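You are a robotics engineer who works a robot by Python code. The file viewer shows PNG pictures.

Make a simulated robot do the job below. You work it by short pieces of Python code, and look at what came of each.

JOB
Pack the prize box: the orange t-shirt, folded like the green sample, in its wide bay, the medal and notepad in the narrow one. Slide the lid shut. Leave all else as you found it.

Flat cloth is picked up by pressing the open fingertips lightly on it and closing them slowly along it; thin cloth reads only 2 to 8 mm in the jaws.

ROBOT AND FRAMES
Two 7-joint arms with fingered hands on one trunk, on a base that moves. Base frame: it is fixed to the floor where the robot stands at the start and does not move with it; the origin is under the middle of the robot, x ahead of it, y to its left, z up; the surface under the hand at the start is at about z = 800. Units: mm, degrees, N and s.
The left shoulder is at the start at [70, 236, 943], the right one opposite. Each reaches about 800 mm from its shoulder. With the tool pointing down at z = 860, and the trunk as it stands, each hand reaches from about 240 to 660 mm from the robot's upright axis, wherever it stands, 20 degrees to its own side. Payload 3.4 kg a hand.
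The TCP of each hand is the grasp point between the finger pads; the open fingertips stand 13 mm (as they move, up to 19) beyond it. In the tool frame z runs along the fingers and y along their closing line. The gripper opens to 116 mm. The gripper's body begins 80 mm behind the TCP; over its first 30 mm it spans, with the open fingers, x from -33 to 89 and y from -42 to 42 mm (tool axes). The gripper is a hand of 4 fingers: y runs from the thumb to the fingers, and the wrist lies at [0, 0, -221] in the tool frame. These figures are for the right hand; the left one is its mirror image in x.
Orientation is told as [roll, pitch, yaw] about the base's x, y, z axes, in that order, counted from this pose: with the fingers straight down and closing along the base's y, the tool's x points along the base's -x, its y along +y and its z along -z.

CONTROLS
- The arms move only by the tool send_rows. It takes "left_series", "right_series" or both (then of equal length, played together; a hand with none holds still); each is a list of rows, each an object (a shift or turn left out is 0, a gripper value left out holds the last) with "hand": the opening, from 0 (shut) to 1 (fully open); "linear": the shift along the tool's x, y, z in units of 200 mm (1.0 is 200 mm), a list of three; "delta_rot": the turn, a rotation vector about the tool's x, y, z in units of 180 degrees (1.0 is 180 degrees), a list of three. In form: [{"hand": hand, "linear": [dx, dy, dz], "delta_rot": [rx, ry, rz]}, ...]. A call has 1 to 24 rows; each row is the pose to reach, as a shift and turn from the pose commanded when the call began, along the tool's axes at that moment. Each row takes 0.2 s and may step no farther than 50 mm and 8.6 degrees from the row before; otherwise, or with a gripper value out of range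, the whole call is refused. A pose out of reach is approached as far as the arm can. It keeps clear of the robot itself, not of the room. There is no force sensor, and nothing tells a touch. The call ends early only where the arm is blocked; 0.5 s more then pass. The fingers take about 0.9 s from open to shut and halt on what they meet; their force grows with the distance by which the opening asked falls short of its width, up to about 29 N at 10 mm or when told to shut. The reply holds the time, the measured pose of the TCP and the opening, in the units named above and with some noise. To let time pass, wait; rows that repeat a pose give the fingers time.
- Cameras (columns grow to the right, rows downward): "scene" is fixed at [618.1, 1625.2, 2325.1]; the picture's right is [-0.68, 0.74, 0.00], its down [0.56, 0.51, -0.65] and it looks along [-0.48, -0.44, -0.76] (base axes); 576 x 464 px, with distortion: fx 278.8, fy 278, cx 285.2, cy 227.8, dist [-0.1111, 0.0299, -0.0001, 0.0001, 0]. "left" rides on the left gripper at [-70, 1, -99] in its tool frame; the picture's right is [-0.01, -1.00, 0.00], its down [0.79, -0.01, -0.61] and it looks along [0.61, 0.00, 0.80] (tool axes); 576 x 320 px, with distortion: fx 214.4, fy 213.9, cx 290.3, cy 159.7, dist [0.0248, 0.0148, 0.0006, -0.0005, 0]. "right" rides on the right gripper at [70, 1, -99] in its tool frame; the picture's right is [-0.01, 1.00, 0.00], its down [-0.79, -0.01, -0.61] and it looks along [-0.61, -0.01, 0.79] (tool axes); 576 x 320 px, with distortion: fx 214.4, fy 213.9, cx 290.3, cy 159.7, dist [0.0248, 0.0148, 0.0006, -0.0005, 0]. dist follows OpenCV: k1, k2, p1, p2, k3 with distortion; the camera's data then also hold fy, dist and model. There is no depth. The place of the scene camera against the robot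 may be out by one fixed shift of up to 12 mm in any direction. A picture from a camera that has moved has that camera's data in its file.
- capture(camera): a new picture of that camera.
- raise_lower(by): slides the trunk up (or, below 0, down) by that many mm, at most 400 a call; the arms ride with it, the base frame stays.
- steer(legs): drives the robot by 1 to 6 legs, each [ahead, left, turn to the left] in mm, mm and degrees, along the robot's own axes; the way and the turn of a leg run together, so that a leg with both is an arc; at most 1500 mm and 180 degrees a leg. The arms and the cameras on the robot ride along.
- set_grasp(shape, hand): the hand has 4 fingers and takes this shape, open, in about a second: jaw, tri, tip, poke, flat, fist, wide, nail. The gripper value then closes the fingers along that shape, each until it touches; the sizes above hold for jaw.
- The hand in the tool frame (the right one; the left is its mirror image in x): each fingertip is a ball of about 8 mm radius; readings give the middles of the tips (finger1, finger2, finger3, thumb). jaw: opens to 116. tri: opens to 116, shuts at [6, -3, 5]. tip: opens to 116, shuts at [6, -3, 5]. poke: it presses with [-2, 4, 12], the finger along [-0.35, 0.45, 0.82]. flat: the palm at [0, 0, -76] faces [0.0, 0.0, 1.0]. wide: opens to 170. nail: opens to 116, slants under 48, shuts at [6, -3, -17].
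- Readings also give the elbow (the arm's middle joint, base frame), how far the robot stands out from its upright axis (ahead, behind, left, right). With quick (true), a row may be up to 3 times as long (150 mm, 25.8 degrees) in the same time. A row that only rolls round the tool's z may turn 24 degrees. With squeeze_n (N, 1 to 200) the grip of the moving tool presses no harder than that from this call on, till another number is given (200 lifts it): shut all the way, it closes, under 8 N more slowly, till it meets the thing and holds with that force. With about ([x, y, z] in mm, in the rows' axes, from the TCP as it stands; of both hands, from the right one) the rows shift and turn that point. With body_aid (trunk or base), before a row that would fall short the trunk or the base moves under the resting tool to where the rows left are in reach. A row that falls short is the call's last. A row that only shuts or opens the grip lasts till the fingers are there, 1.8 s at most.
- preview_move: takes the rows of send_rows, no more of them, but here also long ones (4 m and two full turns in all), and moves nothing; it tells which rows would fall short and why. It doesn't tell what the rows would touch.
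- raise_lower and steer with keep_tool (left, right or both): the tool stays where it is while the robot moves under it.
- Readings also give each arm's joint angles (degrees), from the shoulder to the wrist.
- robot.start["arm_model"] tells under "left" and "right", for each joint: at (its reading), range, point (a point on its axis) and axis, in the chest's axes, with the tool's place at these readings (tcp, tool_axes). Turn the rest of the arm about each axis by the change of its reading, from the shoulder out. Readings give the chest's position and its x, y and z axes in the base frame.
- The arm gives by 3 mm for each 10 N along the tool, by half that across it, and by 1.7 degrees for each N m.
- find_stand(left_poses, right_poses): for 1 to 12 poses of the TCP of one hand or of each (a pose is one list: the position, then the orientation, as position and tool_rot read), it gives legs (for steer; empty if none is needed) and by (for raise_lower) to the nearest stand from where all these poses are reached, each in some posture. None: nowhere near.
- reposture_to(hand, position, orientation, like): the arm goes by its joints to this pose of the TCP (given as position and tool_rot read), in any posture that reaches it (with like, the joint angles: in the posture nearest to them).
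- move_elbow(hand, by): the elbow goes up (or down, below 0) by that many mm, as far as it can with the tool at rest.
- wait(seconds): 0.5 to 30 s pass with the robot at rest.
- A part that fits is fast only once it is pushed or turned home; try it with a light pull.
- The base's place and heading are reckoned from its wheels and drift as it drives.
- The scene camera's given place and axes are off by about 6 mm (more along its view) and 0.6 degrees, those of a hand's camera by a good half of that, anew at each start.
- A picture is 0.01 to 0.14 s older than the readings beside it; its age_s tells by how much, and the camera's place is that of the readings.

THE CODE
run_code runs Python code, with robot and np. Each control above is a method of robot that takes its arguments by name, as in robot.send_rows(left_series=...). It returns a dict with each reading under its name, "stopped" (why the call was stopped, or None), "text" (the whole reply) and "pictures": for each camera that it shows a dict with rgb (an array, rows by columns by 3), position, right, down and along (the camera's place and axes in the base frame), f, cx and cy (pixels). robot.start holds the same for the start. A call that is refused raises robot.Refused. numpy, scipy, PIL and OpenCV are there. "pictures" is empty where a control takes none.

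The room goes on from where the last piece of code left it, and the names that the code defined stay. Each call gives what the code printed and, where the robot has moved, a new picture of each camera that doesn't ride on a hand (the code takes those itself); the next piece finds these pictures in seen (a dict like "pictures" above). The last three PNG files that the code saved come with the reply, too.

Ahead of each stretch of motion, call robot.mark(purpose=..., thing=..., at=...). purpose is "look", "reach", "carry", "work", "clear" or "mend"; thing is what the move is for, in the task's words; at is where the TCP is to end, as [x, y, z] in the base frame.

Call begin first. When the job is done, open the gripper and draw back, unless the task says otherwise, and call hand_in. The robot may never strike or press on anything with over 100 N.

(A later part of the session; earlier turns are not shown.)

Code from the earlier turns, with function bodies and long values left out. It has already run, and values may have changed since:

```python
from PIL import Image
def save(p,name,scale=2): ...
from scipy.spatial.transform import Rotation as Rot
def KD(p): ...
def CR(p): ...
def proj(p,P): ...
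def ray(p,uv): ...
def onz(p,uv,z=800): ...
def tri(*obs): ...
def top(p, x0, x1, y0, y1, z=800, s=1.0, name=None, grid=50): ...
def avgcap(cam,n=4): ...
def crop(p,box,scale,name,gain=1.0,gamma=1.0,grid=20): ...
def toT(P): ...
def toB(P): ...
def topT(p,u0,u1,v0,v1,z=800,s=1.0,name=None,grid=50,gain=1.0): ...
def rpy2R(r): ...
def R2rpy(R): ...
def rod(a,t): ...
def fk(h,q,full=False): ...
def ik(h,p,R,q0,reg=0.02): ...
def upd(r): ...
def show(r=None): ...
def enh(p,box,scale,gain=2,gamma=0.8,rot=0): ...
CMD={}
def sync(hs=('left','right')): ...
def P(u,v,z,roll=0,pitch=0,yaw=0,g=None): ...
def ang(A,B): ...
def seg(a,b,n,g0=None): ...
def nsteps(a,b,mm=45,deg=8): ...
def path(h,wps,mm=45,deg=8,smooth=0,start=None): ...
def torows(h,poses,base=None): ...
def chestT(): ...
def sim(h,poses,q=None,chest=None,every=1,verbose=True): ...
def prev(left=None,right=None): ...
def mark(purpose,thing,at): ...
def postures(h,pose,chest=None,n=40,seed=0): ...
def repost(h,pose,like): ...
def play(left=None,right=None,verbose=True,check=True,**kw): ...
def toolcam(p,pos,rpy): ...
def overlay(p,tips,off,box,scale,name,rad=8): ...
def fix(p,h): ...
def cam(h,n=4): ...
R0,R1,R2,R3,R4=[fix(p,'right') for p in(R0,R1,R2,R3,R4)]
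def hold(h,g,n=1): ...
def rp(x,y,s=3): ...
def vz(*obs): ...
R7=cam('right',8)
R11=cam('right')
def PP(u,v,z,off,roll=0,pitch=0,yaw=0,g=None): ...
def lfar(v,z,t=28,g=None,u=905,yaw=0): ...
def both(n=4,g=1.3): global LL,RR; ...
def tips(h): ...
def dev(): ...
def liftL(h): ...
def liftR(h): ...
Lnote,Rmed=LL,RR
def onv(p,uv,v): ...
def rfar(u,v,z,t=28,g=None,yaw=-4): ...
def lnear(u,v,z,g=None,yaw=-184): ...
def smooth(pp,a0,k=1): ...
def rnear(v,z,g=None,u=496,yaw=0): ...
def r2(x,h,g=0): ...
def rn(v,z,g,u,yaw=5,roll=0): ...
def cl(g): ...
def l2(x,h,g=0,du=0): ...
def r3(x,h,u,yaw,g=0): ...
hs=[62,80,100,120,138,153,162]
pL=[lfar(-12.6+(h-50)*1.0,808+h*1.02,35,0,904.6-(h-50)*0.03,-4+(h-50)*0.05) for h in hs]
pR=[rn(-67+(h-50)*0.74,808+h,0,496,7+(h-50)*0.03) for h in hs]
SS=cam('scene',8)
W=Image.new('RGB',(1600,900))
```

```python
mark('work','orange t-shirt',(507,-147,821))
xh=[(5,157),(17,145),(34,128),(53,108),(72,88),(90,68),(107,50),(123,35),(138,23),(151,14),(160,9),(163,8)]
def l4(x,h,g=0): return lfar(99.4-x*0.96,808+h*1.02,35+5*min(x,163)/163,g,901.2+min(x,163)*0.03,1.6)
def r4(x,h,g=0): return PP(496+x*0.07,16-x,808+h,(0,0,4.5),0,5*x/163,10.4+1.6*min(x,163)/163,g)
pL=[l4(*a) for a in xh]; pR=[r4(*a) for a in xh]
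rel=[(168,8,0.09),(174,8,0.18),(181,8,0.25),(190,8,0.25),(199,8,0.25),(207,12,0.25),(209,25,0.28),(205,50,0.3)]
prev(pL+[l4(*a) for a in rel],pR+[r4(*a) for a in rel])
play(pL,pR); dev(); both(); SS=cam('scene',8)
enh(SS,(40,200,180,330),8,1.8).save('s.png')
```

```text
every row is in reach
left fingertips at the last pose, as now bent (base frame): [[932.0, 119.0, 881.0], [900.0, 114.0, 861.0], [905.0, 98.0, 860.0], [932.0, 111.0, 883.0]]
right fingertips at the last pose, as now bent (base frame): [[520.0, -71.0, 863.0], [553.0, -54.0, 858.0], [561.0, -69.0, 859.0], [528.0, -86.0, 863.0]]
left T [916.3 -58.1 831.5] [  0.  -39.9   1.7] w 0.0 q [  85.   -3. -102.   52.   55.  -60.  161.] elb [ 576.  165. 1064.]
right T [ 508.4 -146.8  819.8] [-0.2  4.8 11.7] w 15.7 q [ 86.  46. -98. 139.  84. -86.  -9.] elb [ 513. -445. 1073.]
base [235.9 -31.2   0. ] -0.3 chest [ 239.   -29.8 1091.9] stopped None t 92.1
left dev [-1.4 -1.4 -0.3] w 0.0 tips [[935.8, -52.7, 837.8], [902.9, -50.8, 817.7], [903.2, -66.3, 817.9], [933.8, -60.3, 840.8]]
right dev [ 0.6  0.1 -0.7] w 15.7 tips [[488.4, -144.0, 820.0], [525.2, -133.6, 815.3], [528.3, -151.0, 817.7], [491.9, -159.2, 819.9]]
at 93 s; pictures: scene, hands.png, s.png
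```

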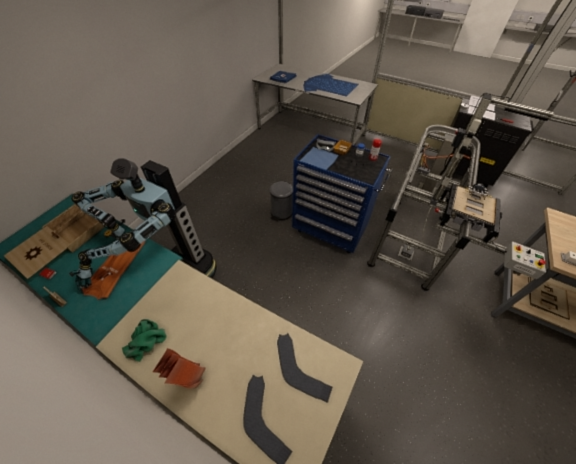

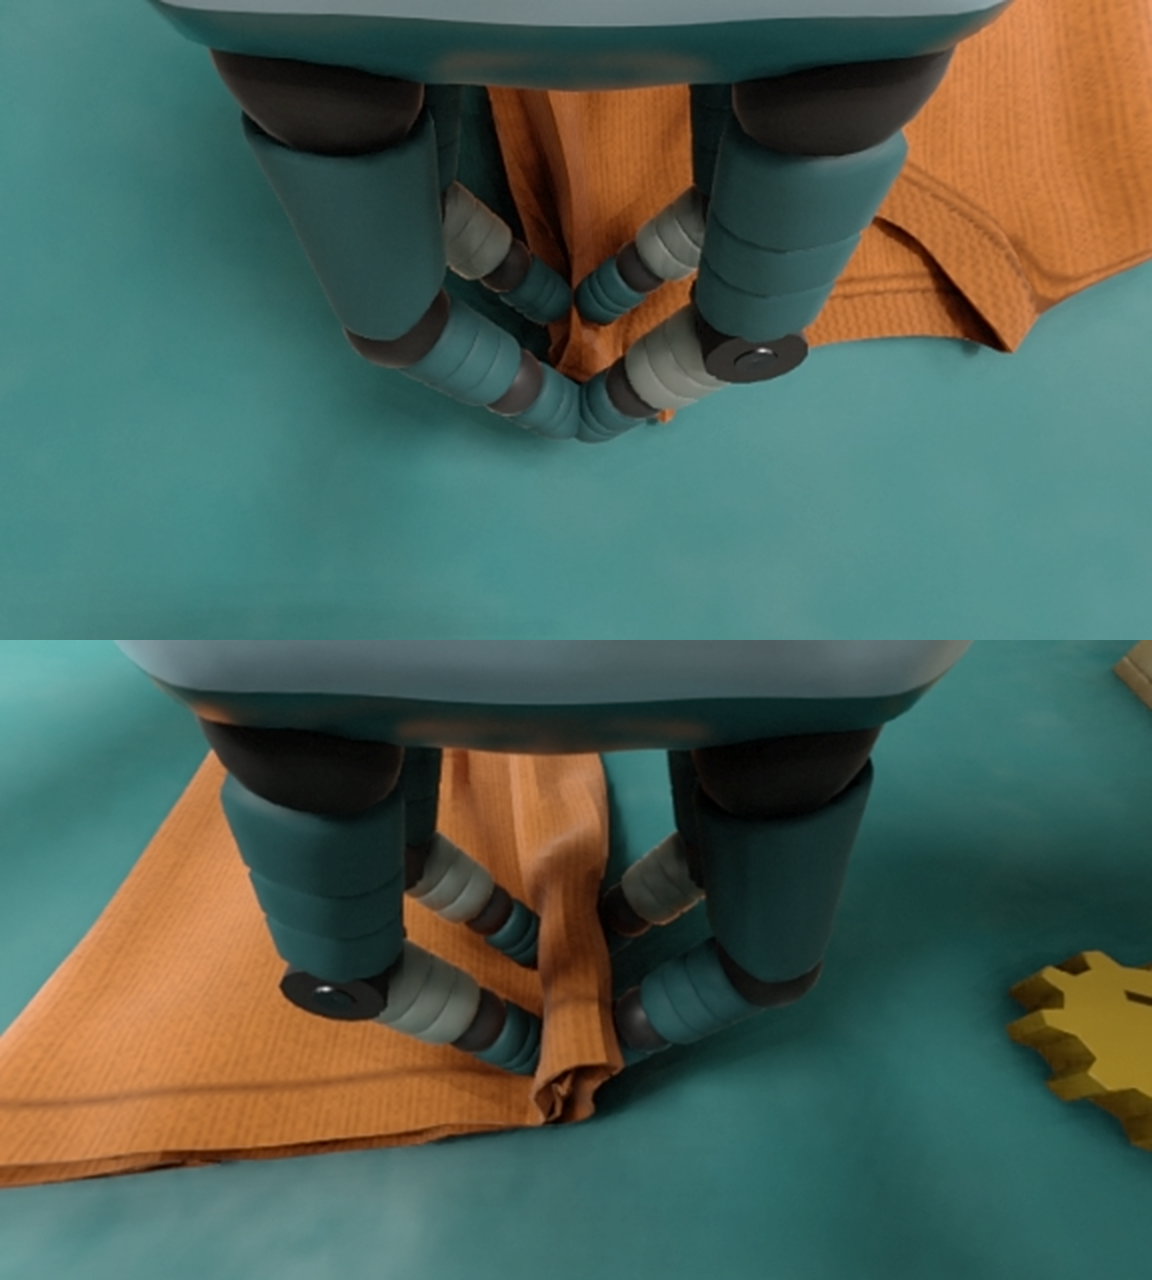

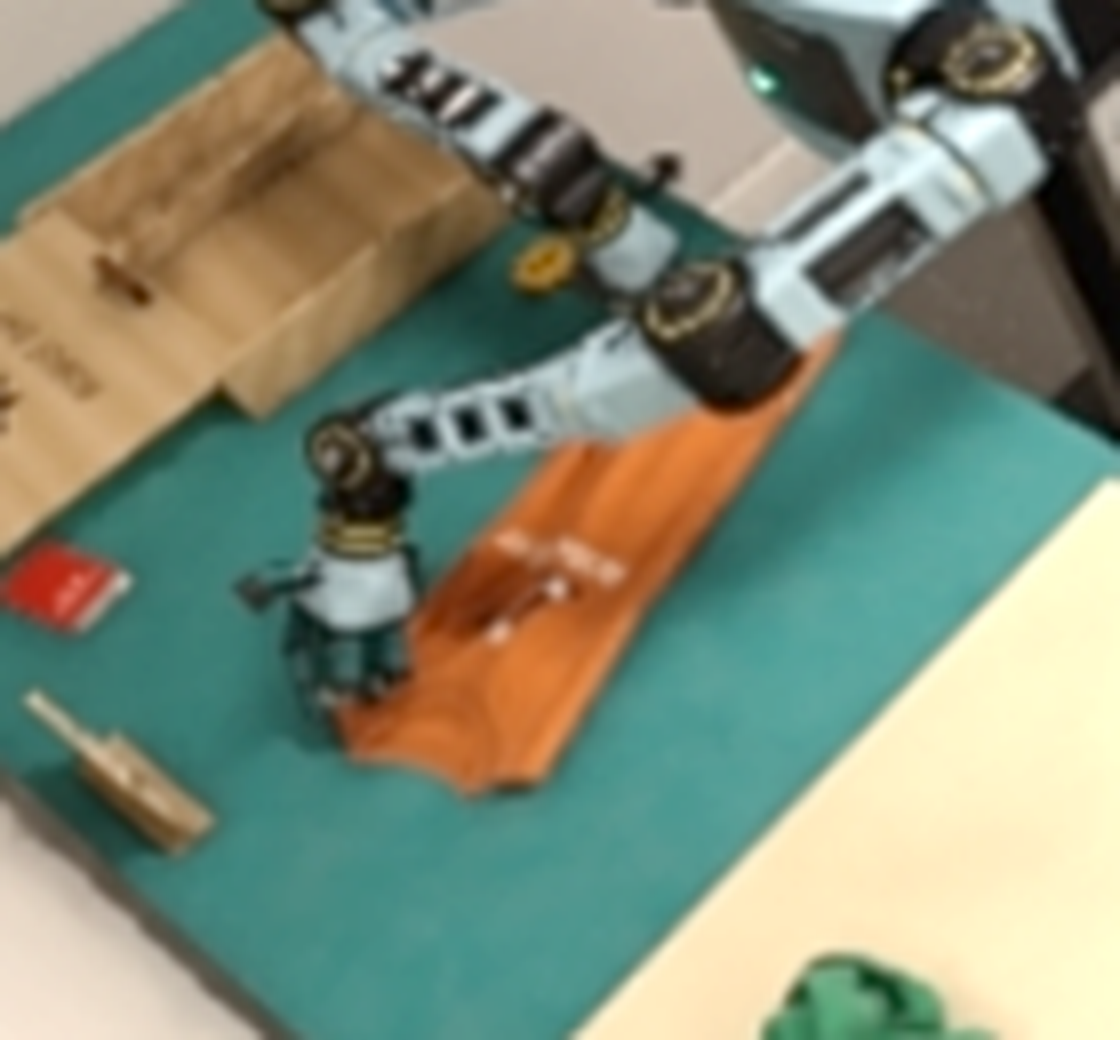

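```python
mark('clear','orange t-shirt',(510,-189,862))
play([l4(*a) for a in rel],[r4(*a) for a in rel]); dev(); both(); SS=cam('scene',8)
topT(SS,400,1000,-320,200,z=806,s=2,gain=1.8,grid=50,name='s.png')
W=Image.new('RGB',(1560,1200)); W.paste(topT(LL,400,1000,-230,160,z=806,s=2,gain=1.4,grid=20),(0,0)); W.paste(topT(RR,400,1000,-230,160,z=806,s=2,gain=1.4,grid=20),(780,0)); W.save('t.png')
```

```text
left T [916.6 -98.1 874.7] [ -0.1 -40.    1.8] w 34.4 q [  89.  -12. -101.   42.   61.  -62.  157.] elb [ 568.  123. 1083.]
right T [ 511.2 -189.4  862. ] [-0.2  6.1 11.8] w 33.9 q [ 92.  58. -94. 143.  94. -90. -17.] elb [ 474. -482. 1097.]
base [235.9 -31.2   0. ] -0.3 chest [ 238.9  -30.3 1092.8] stopped None t 95.3
left dev [-1.1 -1.   0. ] w 34.4 tips [[932.7, -72.4, 883.7], [904.4, -73.6, 858.5], [906.5, -123.0, 858.2], [935.8, -123.1, 883.0]]
right dev [ 0.4 -0.5 -0.5] w 33.9 tips [[486.7, -167.7, 858.9], [525.0, -161.1, 855.0], [534.8, -210.0, 855.3], [497.8, -218.9, 859.1]]
at 95 s; pictures: scene, hands.png, s.png, t.png
```

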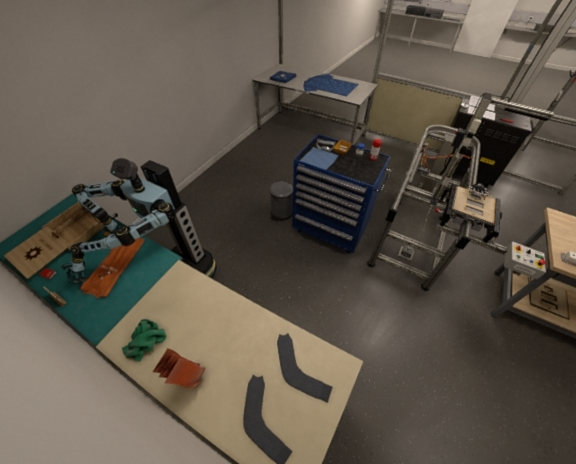

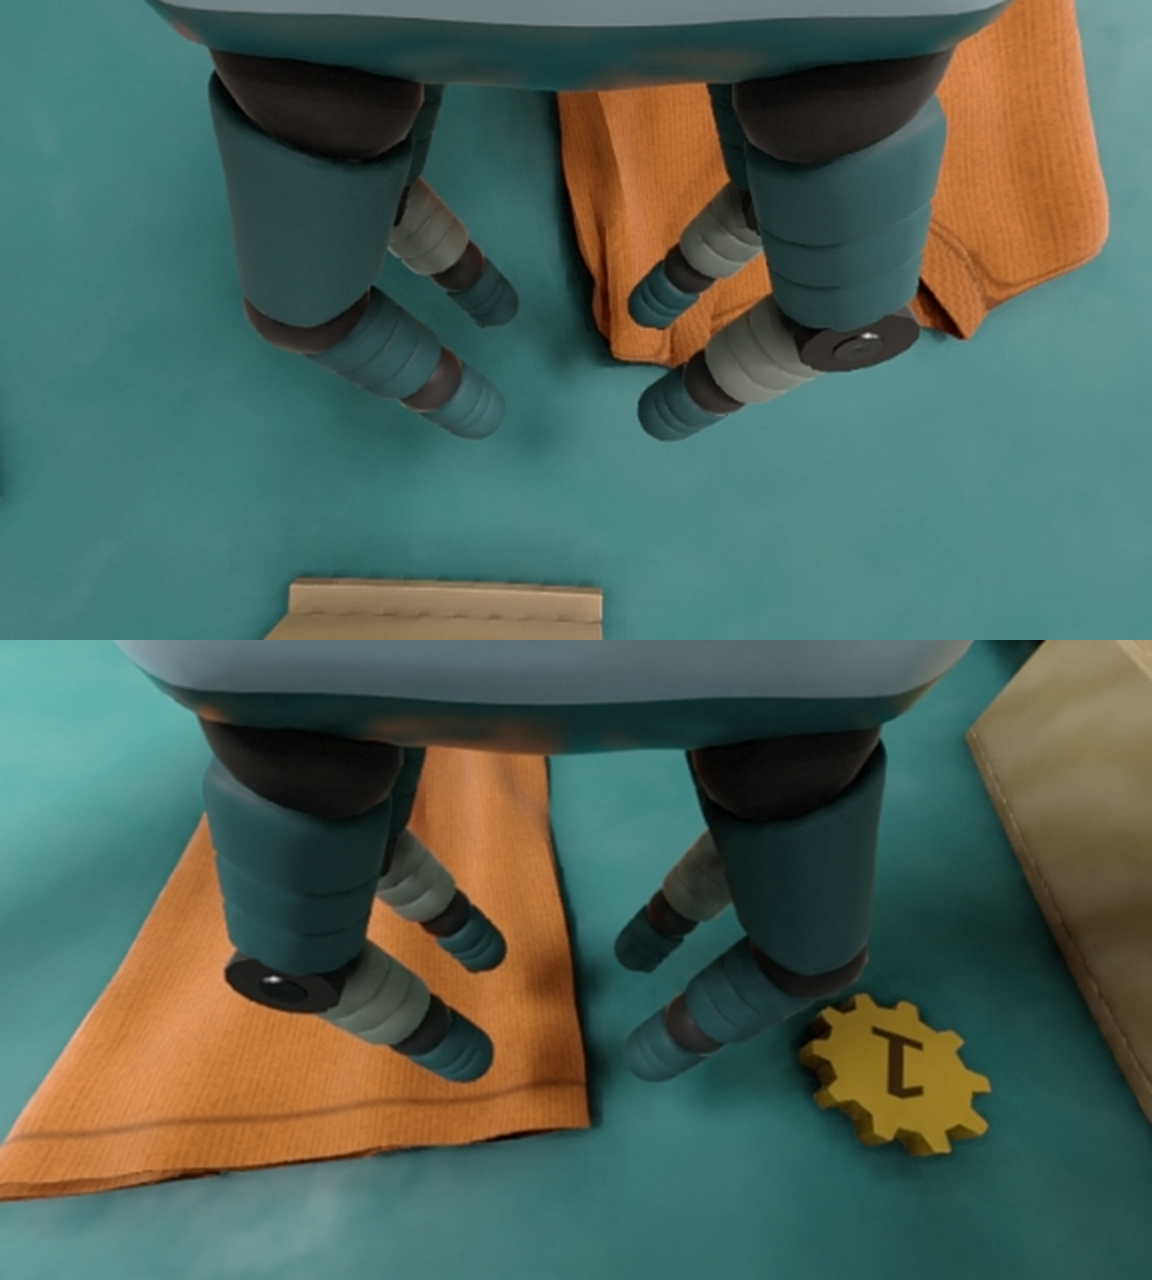

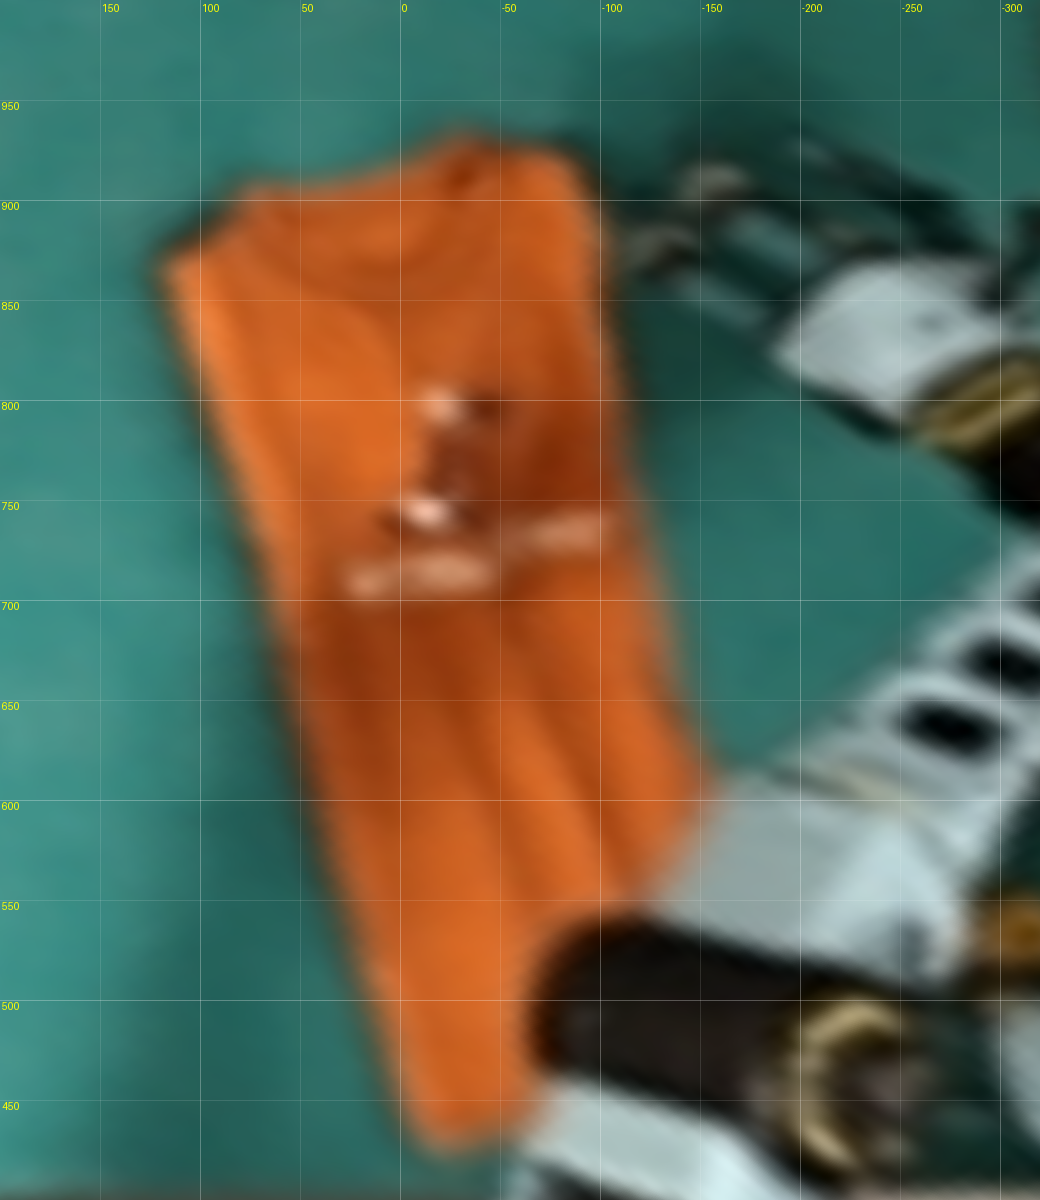

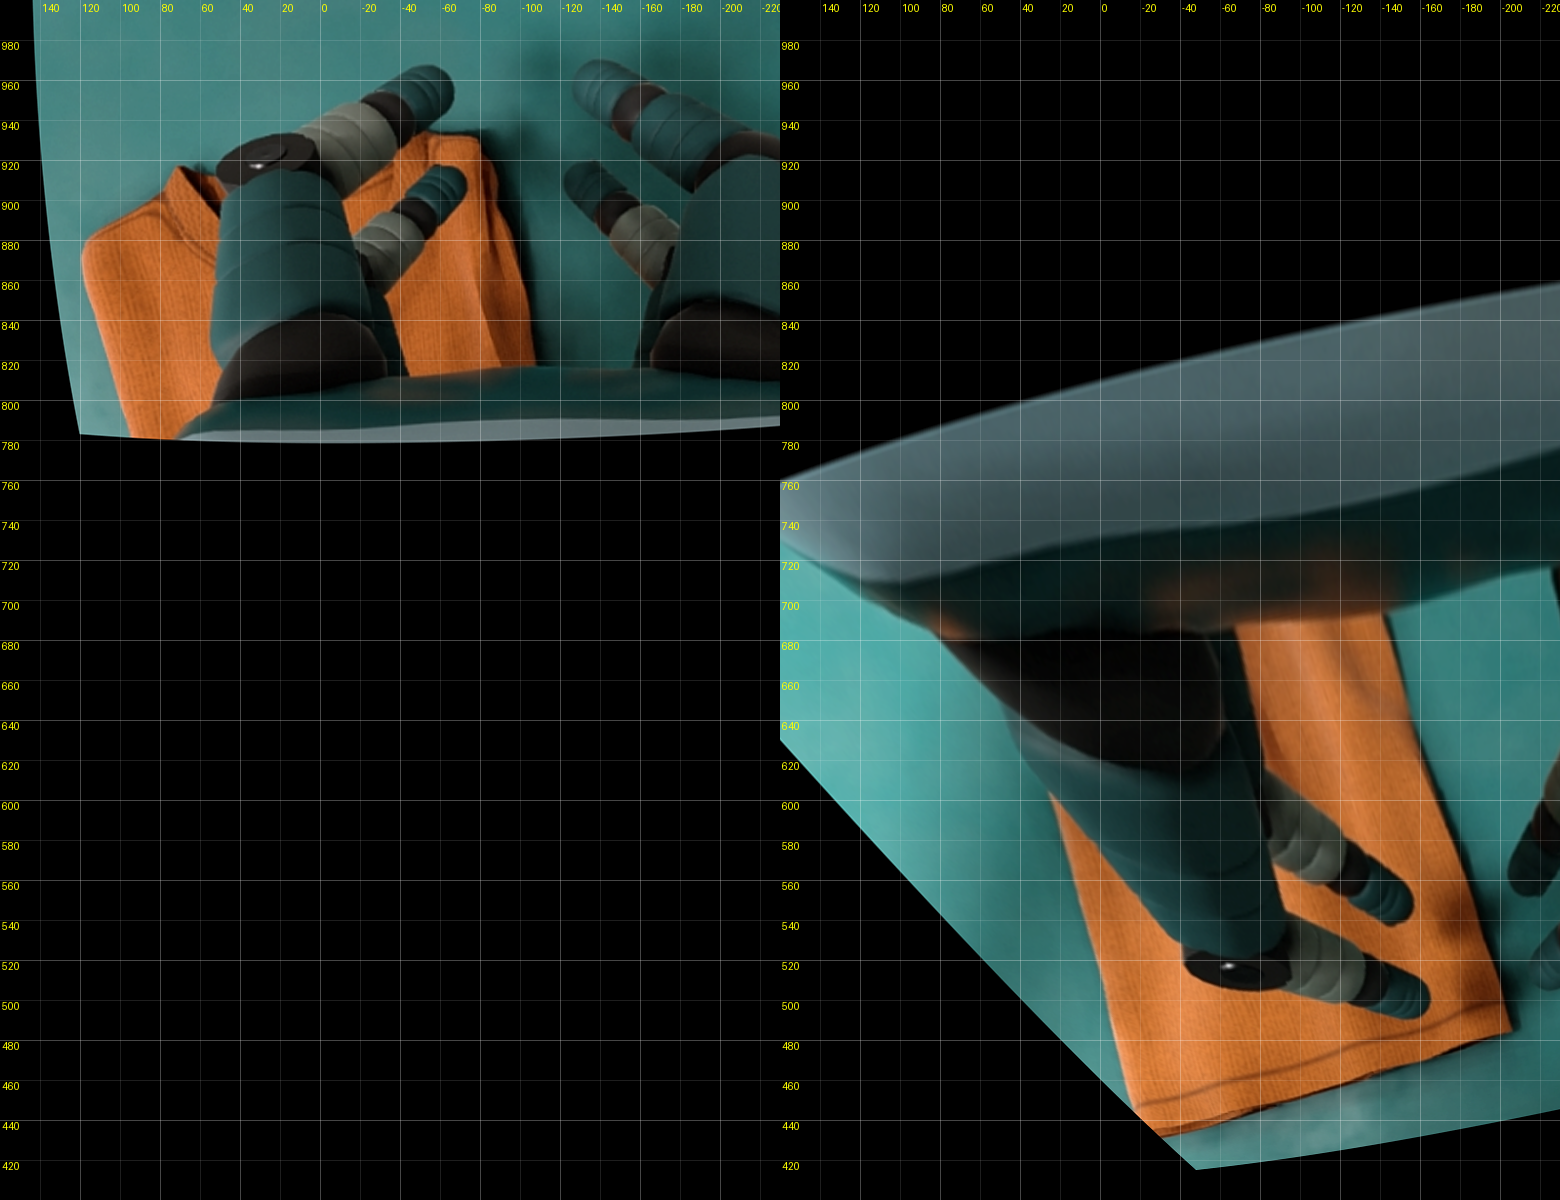

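```python
Rmed2=RR
print('wall foot',toT(onz(R0,[(57,0),(100,52),(140,100)],0)).round())
print('table right edge',toT(onz(R7,[rp(1370,330),rp(1720,525)],800)).round())
# notepad corners
a=dict(nearR=rp(79,347,2),farR=rp(105,424,2),nearL=rp(213,324,2),farL=rp(237,400,2),nearLb=rp(229,322,2),farLb=rp(250,394,2))
X,e=tri((Lnote,a['nearR']),(R7,rp(573,528))); print('nearR',toT(X).round(1),e)
X,e=tri((Lnote,a['nearL']),(R7,rp(348,601))); print('nearL',toT(X).round(1),e)
for z in(812,815): print(z,{k:toT(onz(Lnote,v,z))[0].round().tolist() for k,v in a.items()})
print('foot',toT(onz(Lnote,[a['nearLb'],a['farLb']],800)).round())
print('lid edge',toT(onz(Lnote,[rp(5,90,2),rp(66,538,2)],856)).round())
# medal
X,e=tri((Rmed,rp(895,1105-640,2)),(Rmed2,rp(898,1063-640,2))); print('medal',toT(X).round(1),e)
topT(Rmed2,470,590,-370,-250,z=X[2],s=6,gain=1.8,grid=10,name='t.png')
enh(R11,(0,120,200,300),7,1.8,0.8,180).save('r.png')
```

```text
wall foot [[  148. -1053.     0.]
 [  335. -1041.     0.]
 [  573. -1018.     0.]]
table right edge [[1016. -990.  800.]
 [ 824. -995.  800.]]
nearR [ 964.5 -448.1  809. ] [array([-0.9,  0.7]), array([-0.2,  0.8])]
nearL [ 946.1 -355.   809.7] [array([-0.9,  1.1]), array([-0.6,  1.4])]
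812 {'nearR': [965.0, -446.0, 812.0], 'farR': [1023.0, -436.0, 812.0], 'nearL': [947.0, -354.0, 812.0], 'farL': [1005.0, -343.0, 812.0], 'nearLb': [946.0, -343.0, 812.0], 'farLb': [1000.0, -333.0, 812.0]}
815 {'nearR': [964.0, -443.0, 815.0], 'farR': [1022.0, -433.0, 815.0], 'nearL': [947.0, -352.0, 815.0], 'farL': [1004.0, -340.0, 815.0], 'nearLb': [945.0, -341.0, 815.0], 'farLb': [999.0, -331.0, 815.0]}
foot [[ 947. -353.  800.]
 [1004. -342.  800.]]
lid edge [[ 809. -409.  856.]
 [1082. -418.  856.]]
medal [ 519.8 -298.7  828. ] [array([-1.8,  0.9]), array([ 4. , -1.1])]
at 95 s; pictures: t.png, r.png
```

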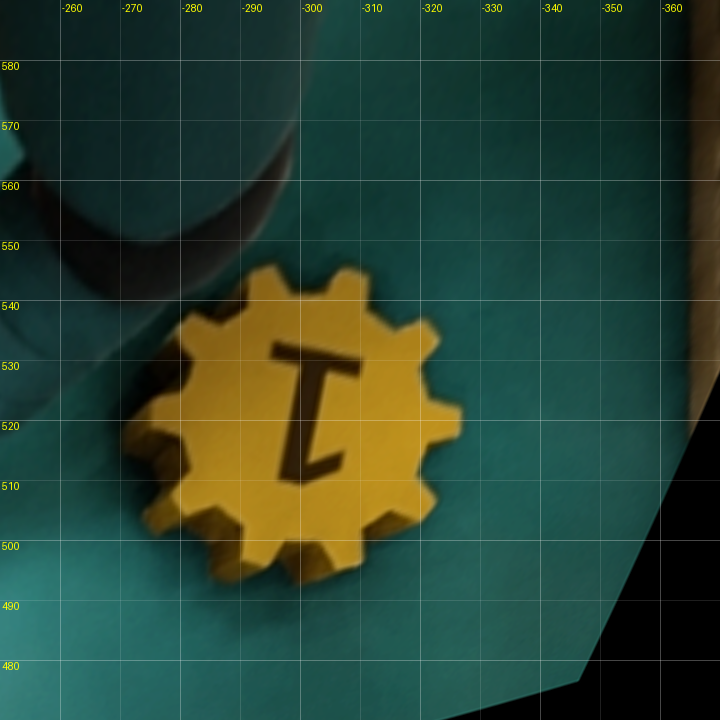

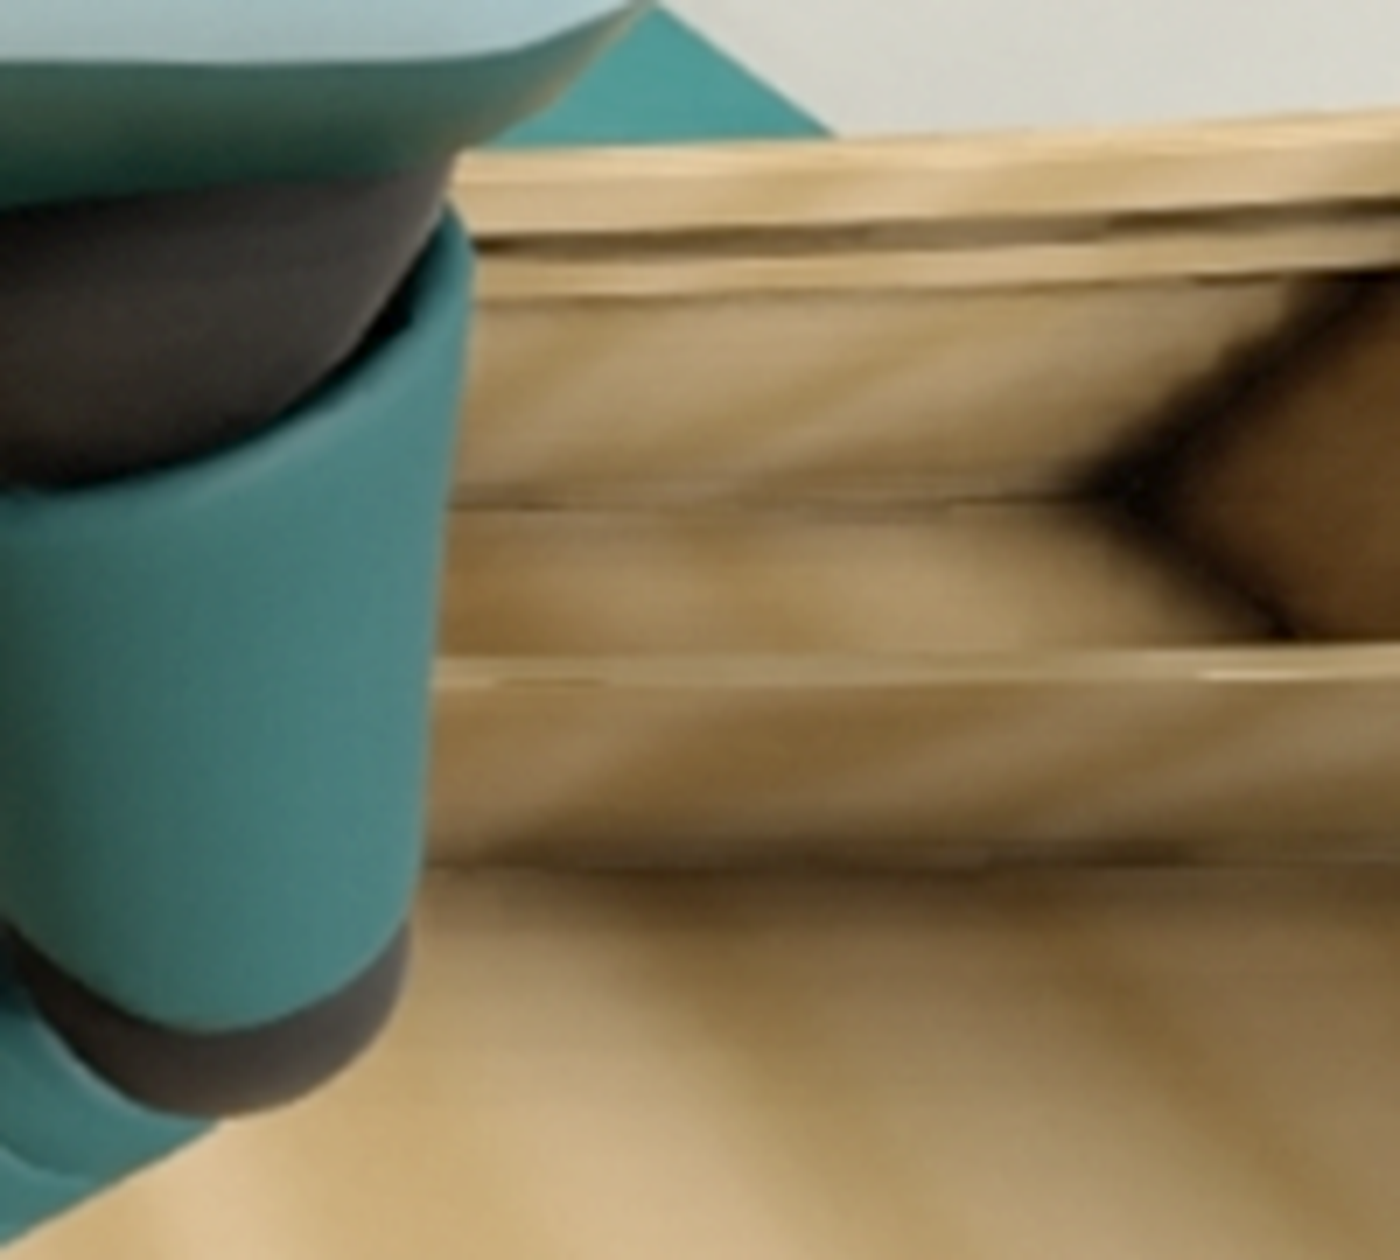

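```python
AX=15.2; av=np.array([np.cos(np.radians(AX)),np.sin(np.radians(AX))]); nv=np.array([-av[1],av[0]]); M=np.array([691.5,-49.3])
def pair(c,z,g=None,ax=AX,half=60,t=5,fw=0):
    # both hands across the fold line through c; fw leans the fingers forward
    n=np.array([-np.sin(np.radians(ax)),np.cos(np.radians(ax))]); out=[]
    for s in(1,-1):
        R=Rot.from_euler('z',ax,degrees=True).as_matrix()@Rot.from_euler('y',-fw,degrees=True).as_matrix()@rpy2R([0,s*t,90])
        q=np.array(c)+s*half*n
        out.append((np.array([q[0],q[1],z])-R@np.array([0,0,4.5]),R,g))
    return out
tl,tr=pair(M,845,0.62)
ppL=path('left',[P(800,20,905,0,0,0,0.4)+(6,)])
ys=np.linspace(0,-254.8,13)[1:]
for i,y in enumerate(ys):
    s=(i+1)/12; p=(1-s)**2*np.array([800,20,905])+2*s*(1-s)*np.array([720,110,905])+s*s*np.array([675,30,880])
    ppL.append(P(*p,0,0,y,0.4+0.22*s))
ppL+=seg(ppL[-1],tl,3)
ppR=path('right',[P(600,-190,895,0,0,55,0.45)+(9,),P(705,-125,880,0,-3,100,0.62)+(9,),tr+(3,)],smooth=2)
qL,_=sim('left',ppL,every=5); qR,_=sim('right',ppR,every=5)
prev(ppL,ppR)
```

```text
left 0 [898. -78. 880.] [ 90.  -6. -98.  48.  66. -67. 153.] 0.0 0.0 elb [ 576.  147. 1091.]
left 5 [800.  20. 905.] [ 93.  11. -88.  60.  91. -94. 139.] 0.0 0.0 elb [ 580.  230. 1107.]
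left 10 [739.  65. 901.] [ 91.  29. -87.  88.  91. -94.  43.] 0.0 0.0 elb [ 560.  311. 1101.]
left 15 [691.  52. 888.] [ 90.  32. -87. 100.  90. -93. -54.] 0.0 0.0 elb [ 555.  324. 1094.]
left 20 [676.   9. 849.] [ 85.  29. -89. 103.  86. -85. -91.] 0.0 0.0 elb [ 559.  311. 1073.]
right 0 [ 521. -189.  866.] [ 92.  57. -94. 141.  95. -90. -23.] 0.0 0.0 elb [ 478. -481. 1097.]
right 5 [ 570. -190.  884.] [ 94.  55. -91. 133.  95. -91. -53.] 0.0 0.0 elb [ 484. -476. 1104.]
right 10 [ 623. -176.  892.] [ 94.  50. -90. 122.  94. -90. -83.] 0.0 0.0 elb [ 503. -458. 1105.]
right 15 [ 682. -139.  883.] [  92.   39.  -90.  106.   93.  -89. -113.] 0.0 0.0 elb [ 537. -416. 1100.]
right 20 [ 707. -108.  849.] [  88.   31.  -91.   96.   91.  -84. -131.] 0.0 0.0 elb [ 554. -386. 1082.]
left hand would fall short: row 15, 16, 17, 18, 19, 20, 21 (row 15: joint 6, 7 at its end (1 is at the shoulder); short by 6.0 mm and 150.0 degrees; another posture of the arm reaches the last pose; with body_aid the robot looks for a place from which the rows are in reach)
left fingertips at the last pose, as now bent (base frame): [[625.0, 163.0, 844.0], [642.0, 130.0, 846.0], [686.0, 153.0, 846.0], [670.0, 187.0, 843.0]]
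right fingertips at the last pose, as now bent (base frame): [[699.0, 25.0, 843.0], [683.0, 59.0, 846.0], [727.0, 82.0, 846.0], [745.0, 49.0, 843.0]]
at 95 s; pictures: scene
```

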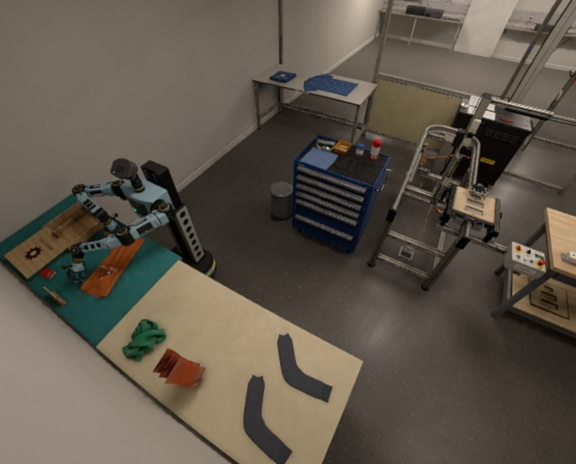

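```python
mark('reach','orange t-shirt',(707,-108,813))
play(ppL[:12],ppR[:12],verbose=False)
LLa,RRa=cam('left'),cam('right')
play(ppL[12:],ppR[12:]); both(); SS=cam('scene',8)
W=Image.new('RGB',(1560,1200)); W.paste(topT(LL,400,1000,-230,160,z=806,s=2,gain=1.4,grid=20),(0,0)); W.paste(topT(RR,400,1000,-230,160,z=806,s=2,gain=1.4,grid=20),(780,0)); W.save('t.png')
W=Image.new('RGB',(1152,1280)); W.paste(enh(LLa,(0,0,576,320),2,1.3,0.8,180),(0,0)); W.paste(enh(RRa,(0,0,576,320),2,1.3,0.8,180),(0,640)); W.save('a.png')
```

```text
Traceback (most recent call last):
  File "code57", line 3, in <module>
    play(ppL[:12],ppR[:12],verbose=False)
    ~~~~^^^^^^^^^^^^^^^^^^^^^^^^^^^^^^^^^
  File "code14", line 16, in play
    r=upd(robot.send_rows(**args,**kw))
          ~~~~~~~~~~~~~~~^^^^^^^^^^^^^
Refused: row 7 steps farther than a row can; nothing moved
at 95 s; pictures: scene
```

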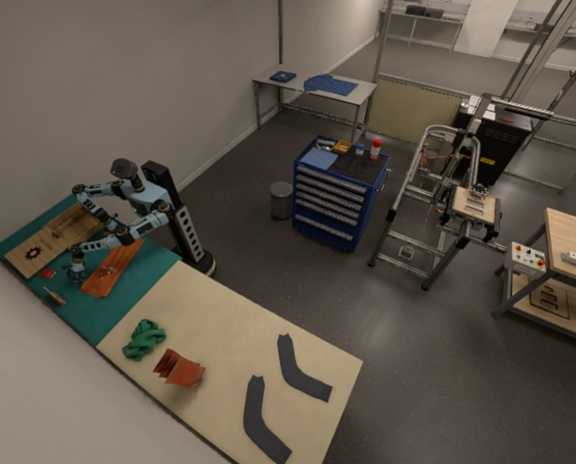

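```python
N=34
def bez(ps,s):
    ps=[np.array(p,float) for p in ps]
    while len(ps)>1: ps=[(1-s)*a+s*b for a,b in zip(ps,ps[1:])]
    return ps[0]
ppL=[];ppR=[]
for i in range(1,N+1):
    s=i/N
    tilt=40*max(0,1-s*2.6)
    R=Rot.from_euler('y',-tilt,degrees=True).as_matrix()@rpy2R([0,5*max(0,(s-0.7)/0.3),1.6-256.4*s])
    ppL.append((bez([CMD['left'][0],(780,30,930),(700,120,920),(670,30,890),tl[0]],s),R,0.3+0.32*s if i%4==2 or i==N else None))
    ppR.append((bez([CMD['right'][0],(560,-200,900),(690,-200,900),(712,-130,890),tr[0]],s),rpy2R([0,6.3-11.3*s,12+93.2*s]),0.3+0.32*s if i%4==2 or i==N else None))
print(max(ang(a[1],b[1]) for a,b in zip([CMD['left']]+ppL,ppL)),ang(ppL[-1][1],tl[1]),ang(ppR[-1][1],tr[1]))
qL,w=sim('left',ppL,every=6)
play(ppL[:17],ppR[:17],verbose=False)
LLa,RRa=cam('left'),cam('right')
play(ppL[17:],ppR[17:]); both(); SS=cam('scene',8)
W=Image.new('RGB',(1560,1200)); W.paste(topT(LL,400,1000,-230,160,z=806,s=2,gain=1.4,grid=20),(0,0)); W.paste(topT(RR,400,1000,-230,160,z=806,s=2,gain=1.4,grid=20),(780,0)); W.save('t.png')
W=Image.new('RGB',(1152,1280)); W.paste(enh(LLa,(0,0,576,320),2,1.3,0.8,180),(0,0)); W.paste(enh(RRa,(0,0,576,320),2,1.3,0.8,180),(0,640)); W.save('a.png')
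```

```text
8.137089919071398 4.60109644114393e-14 1.0757941388310581e-14
left 0 [902. -82. 881.] [  91.   -5. -100.   51.   64.  -64.  150.] 0.0 0.0 elb [ 577.  152. 1093.]
left 6 [819.  -6. 905.] [ 98.  15. -97.  76.  82. -78. 102.] 0.0 0.0 elb [ 577.  246. 1127.]
left 12 [756.  41. 911.] [ 97.  22. -93.  80.  97. -91.  51.] 0.0 0.0 elb [ 569.  282. 1125.]
left 18 [712.  56. 904.] [ 96.  30. -92.  95.  96. -90.  13.] 0.0 0.0 elb [ 556.  318. 1120.]
left 24 [686.  44. 887.] [ 94.  31. -92. 102.  93. -89. -26.] 0.0 0.0 elb [ 556.  321. 1111.]
left 30 [675.  19. 863.] [ 92.  30. -93. 104.  89. -84. -67.] 0.0 0.0 elb [ 559.  314. 1099.]
left 33 [676.   9. 849.] [ 90.  29. -94. 103.  89. -81. -91.] 0.0 0.0 elb [ 560.  311. 1090.]
left T [673.9   8.4 848.9] [  0.2   4.8 105.3] w 71.4 q [ 90.  28. -94. 103.  89. -82. -90.] elb [ 561.  312. 1089.]
right T [ 707.5 -106.7  849.2] [  0.1  -5.  105.1] w 72.0 q [  88.   32.  -91.   96.   91.  -84. -131.] elb [ 552. -386. 1082.]
base [235.9 -31.2   0. ] -0.3 chest [ 239.1  -29.1 1090.1] stopped None t 104.1
at 104 s; pictures: scene, hands.png, t.png, a.png
```

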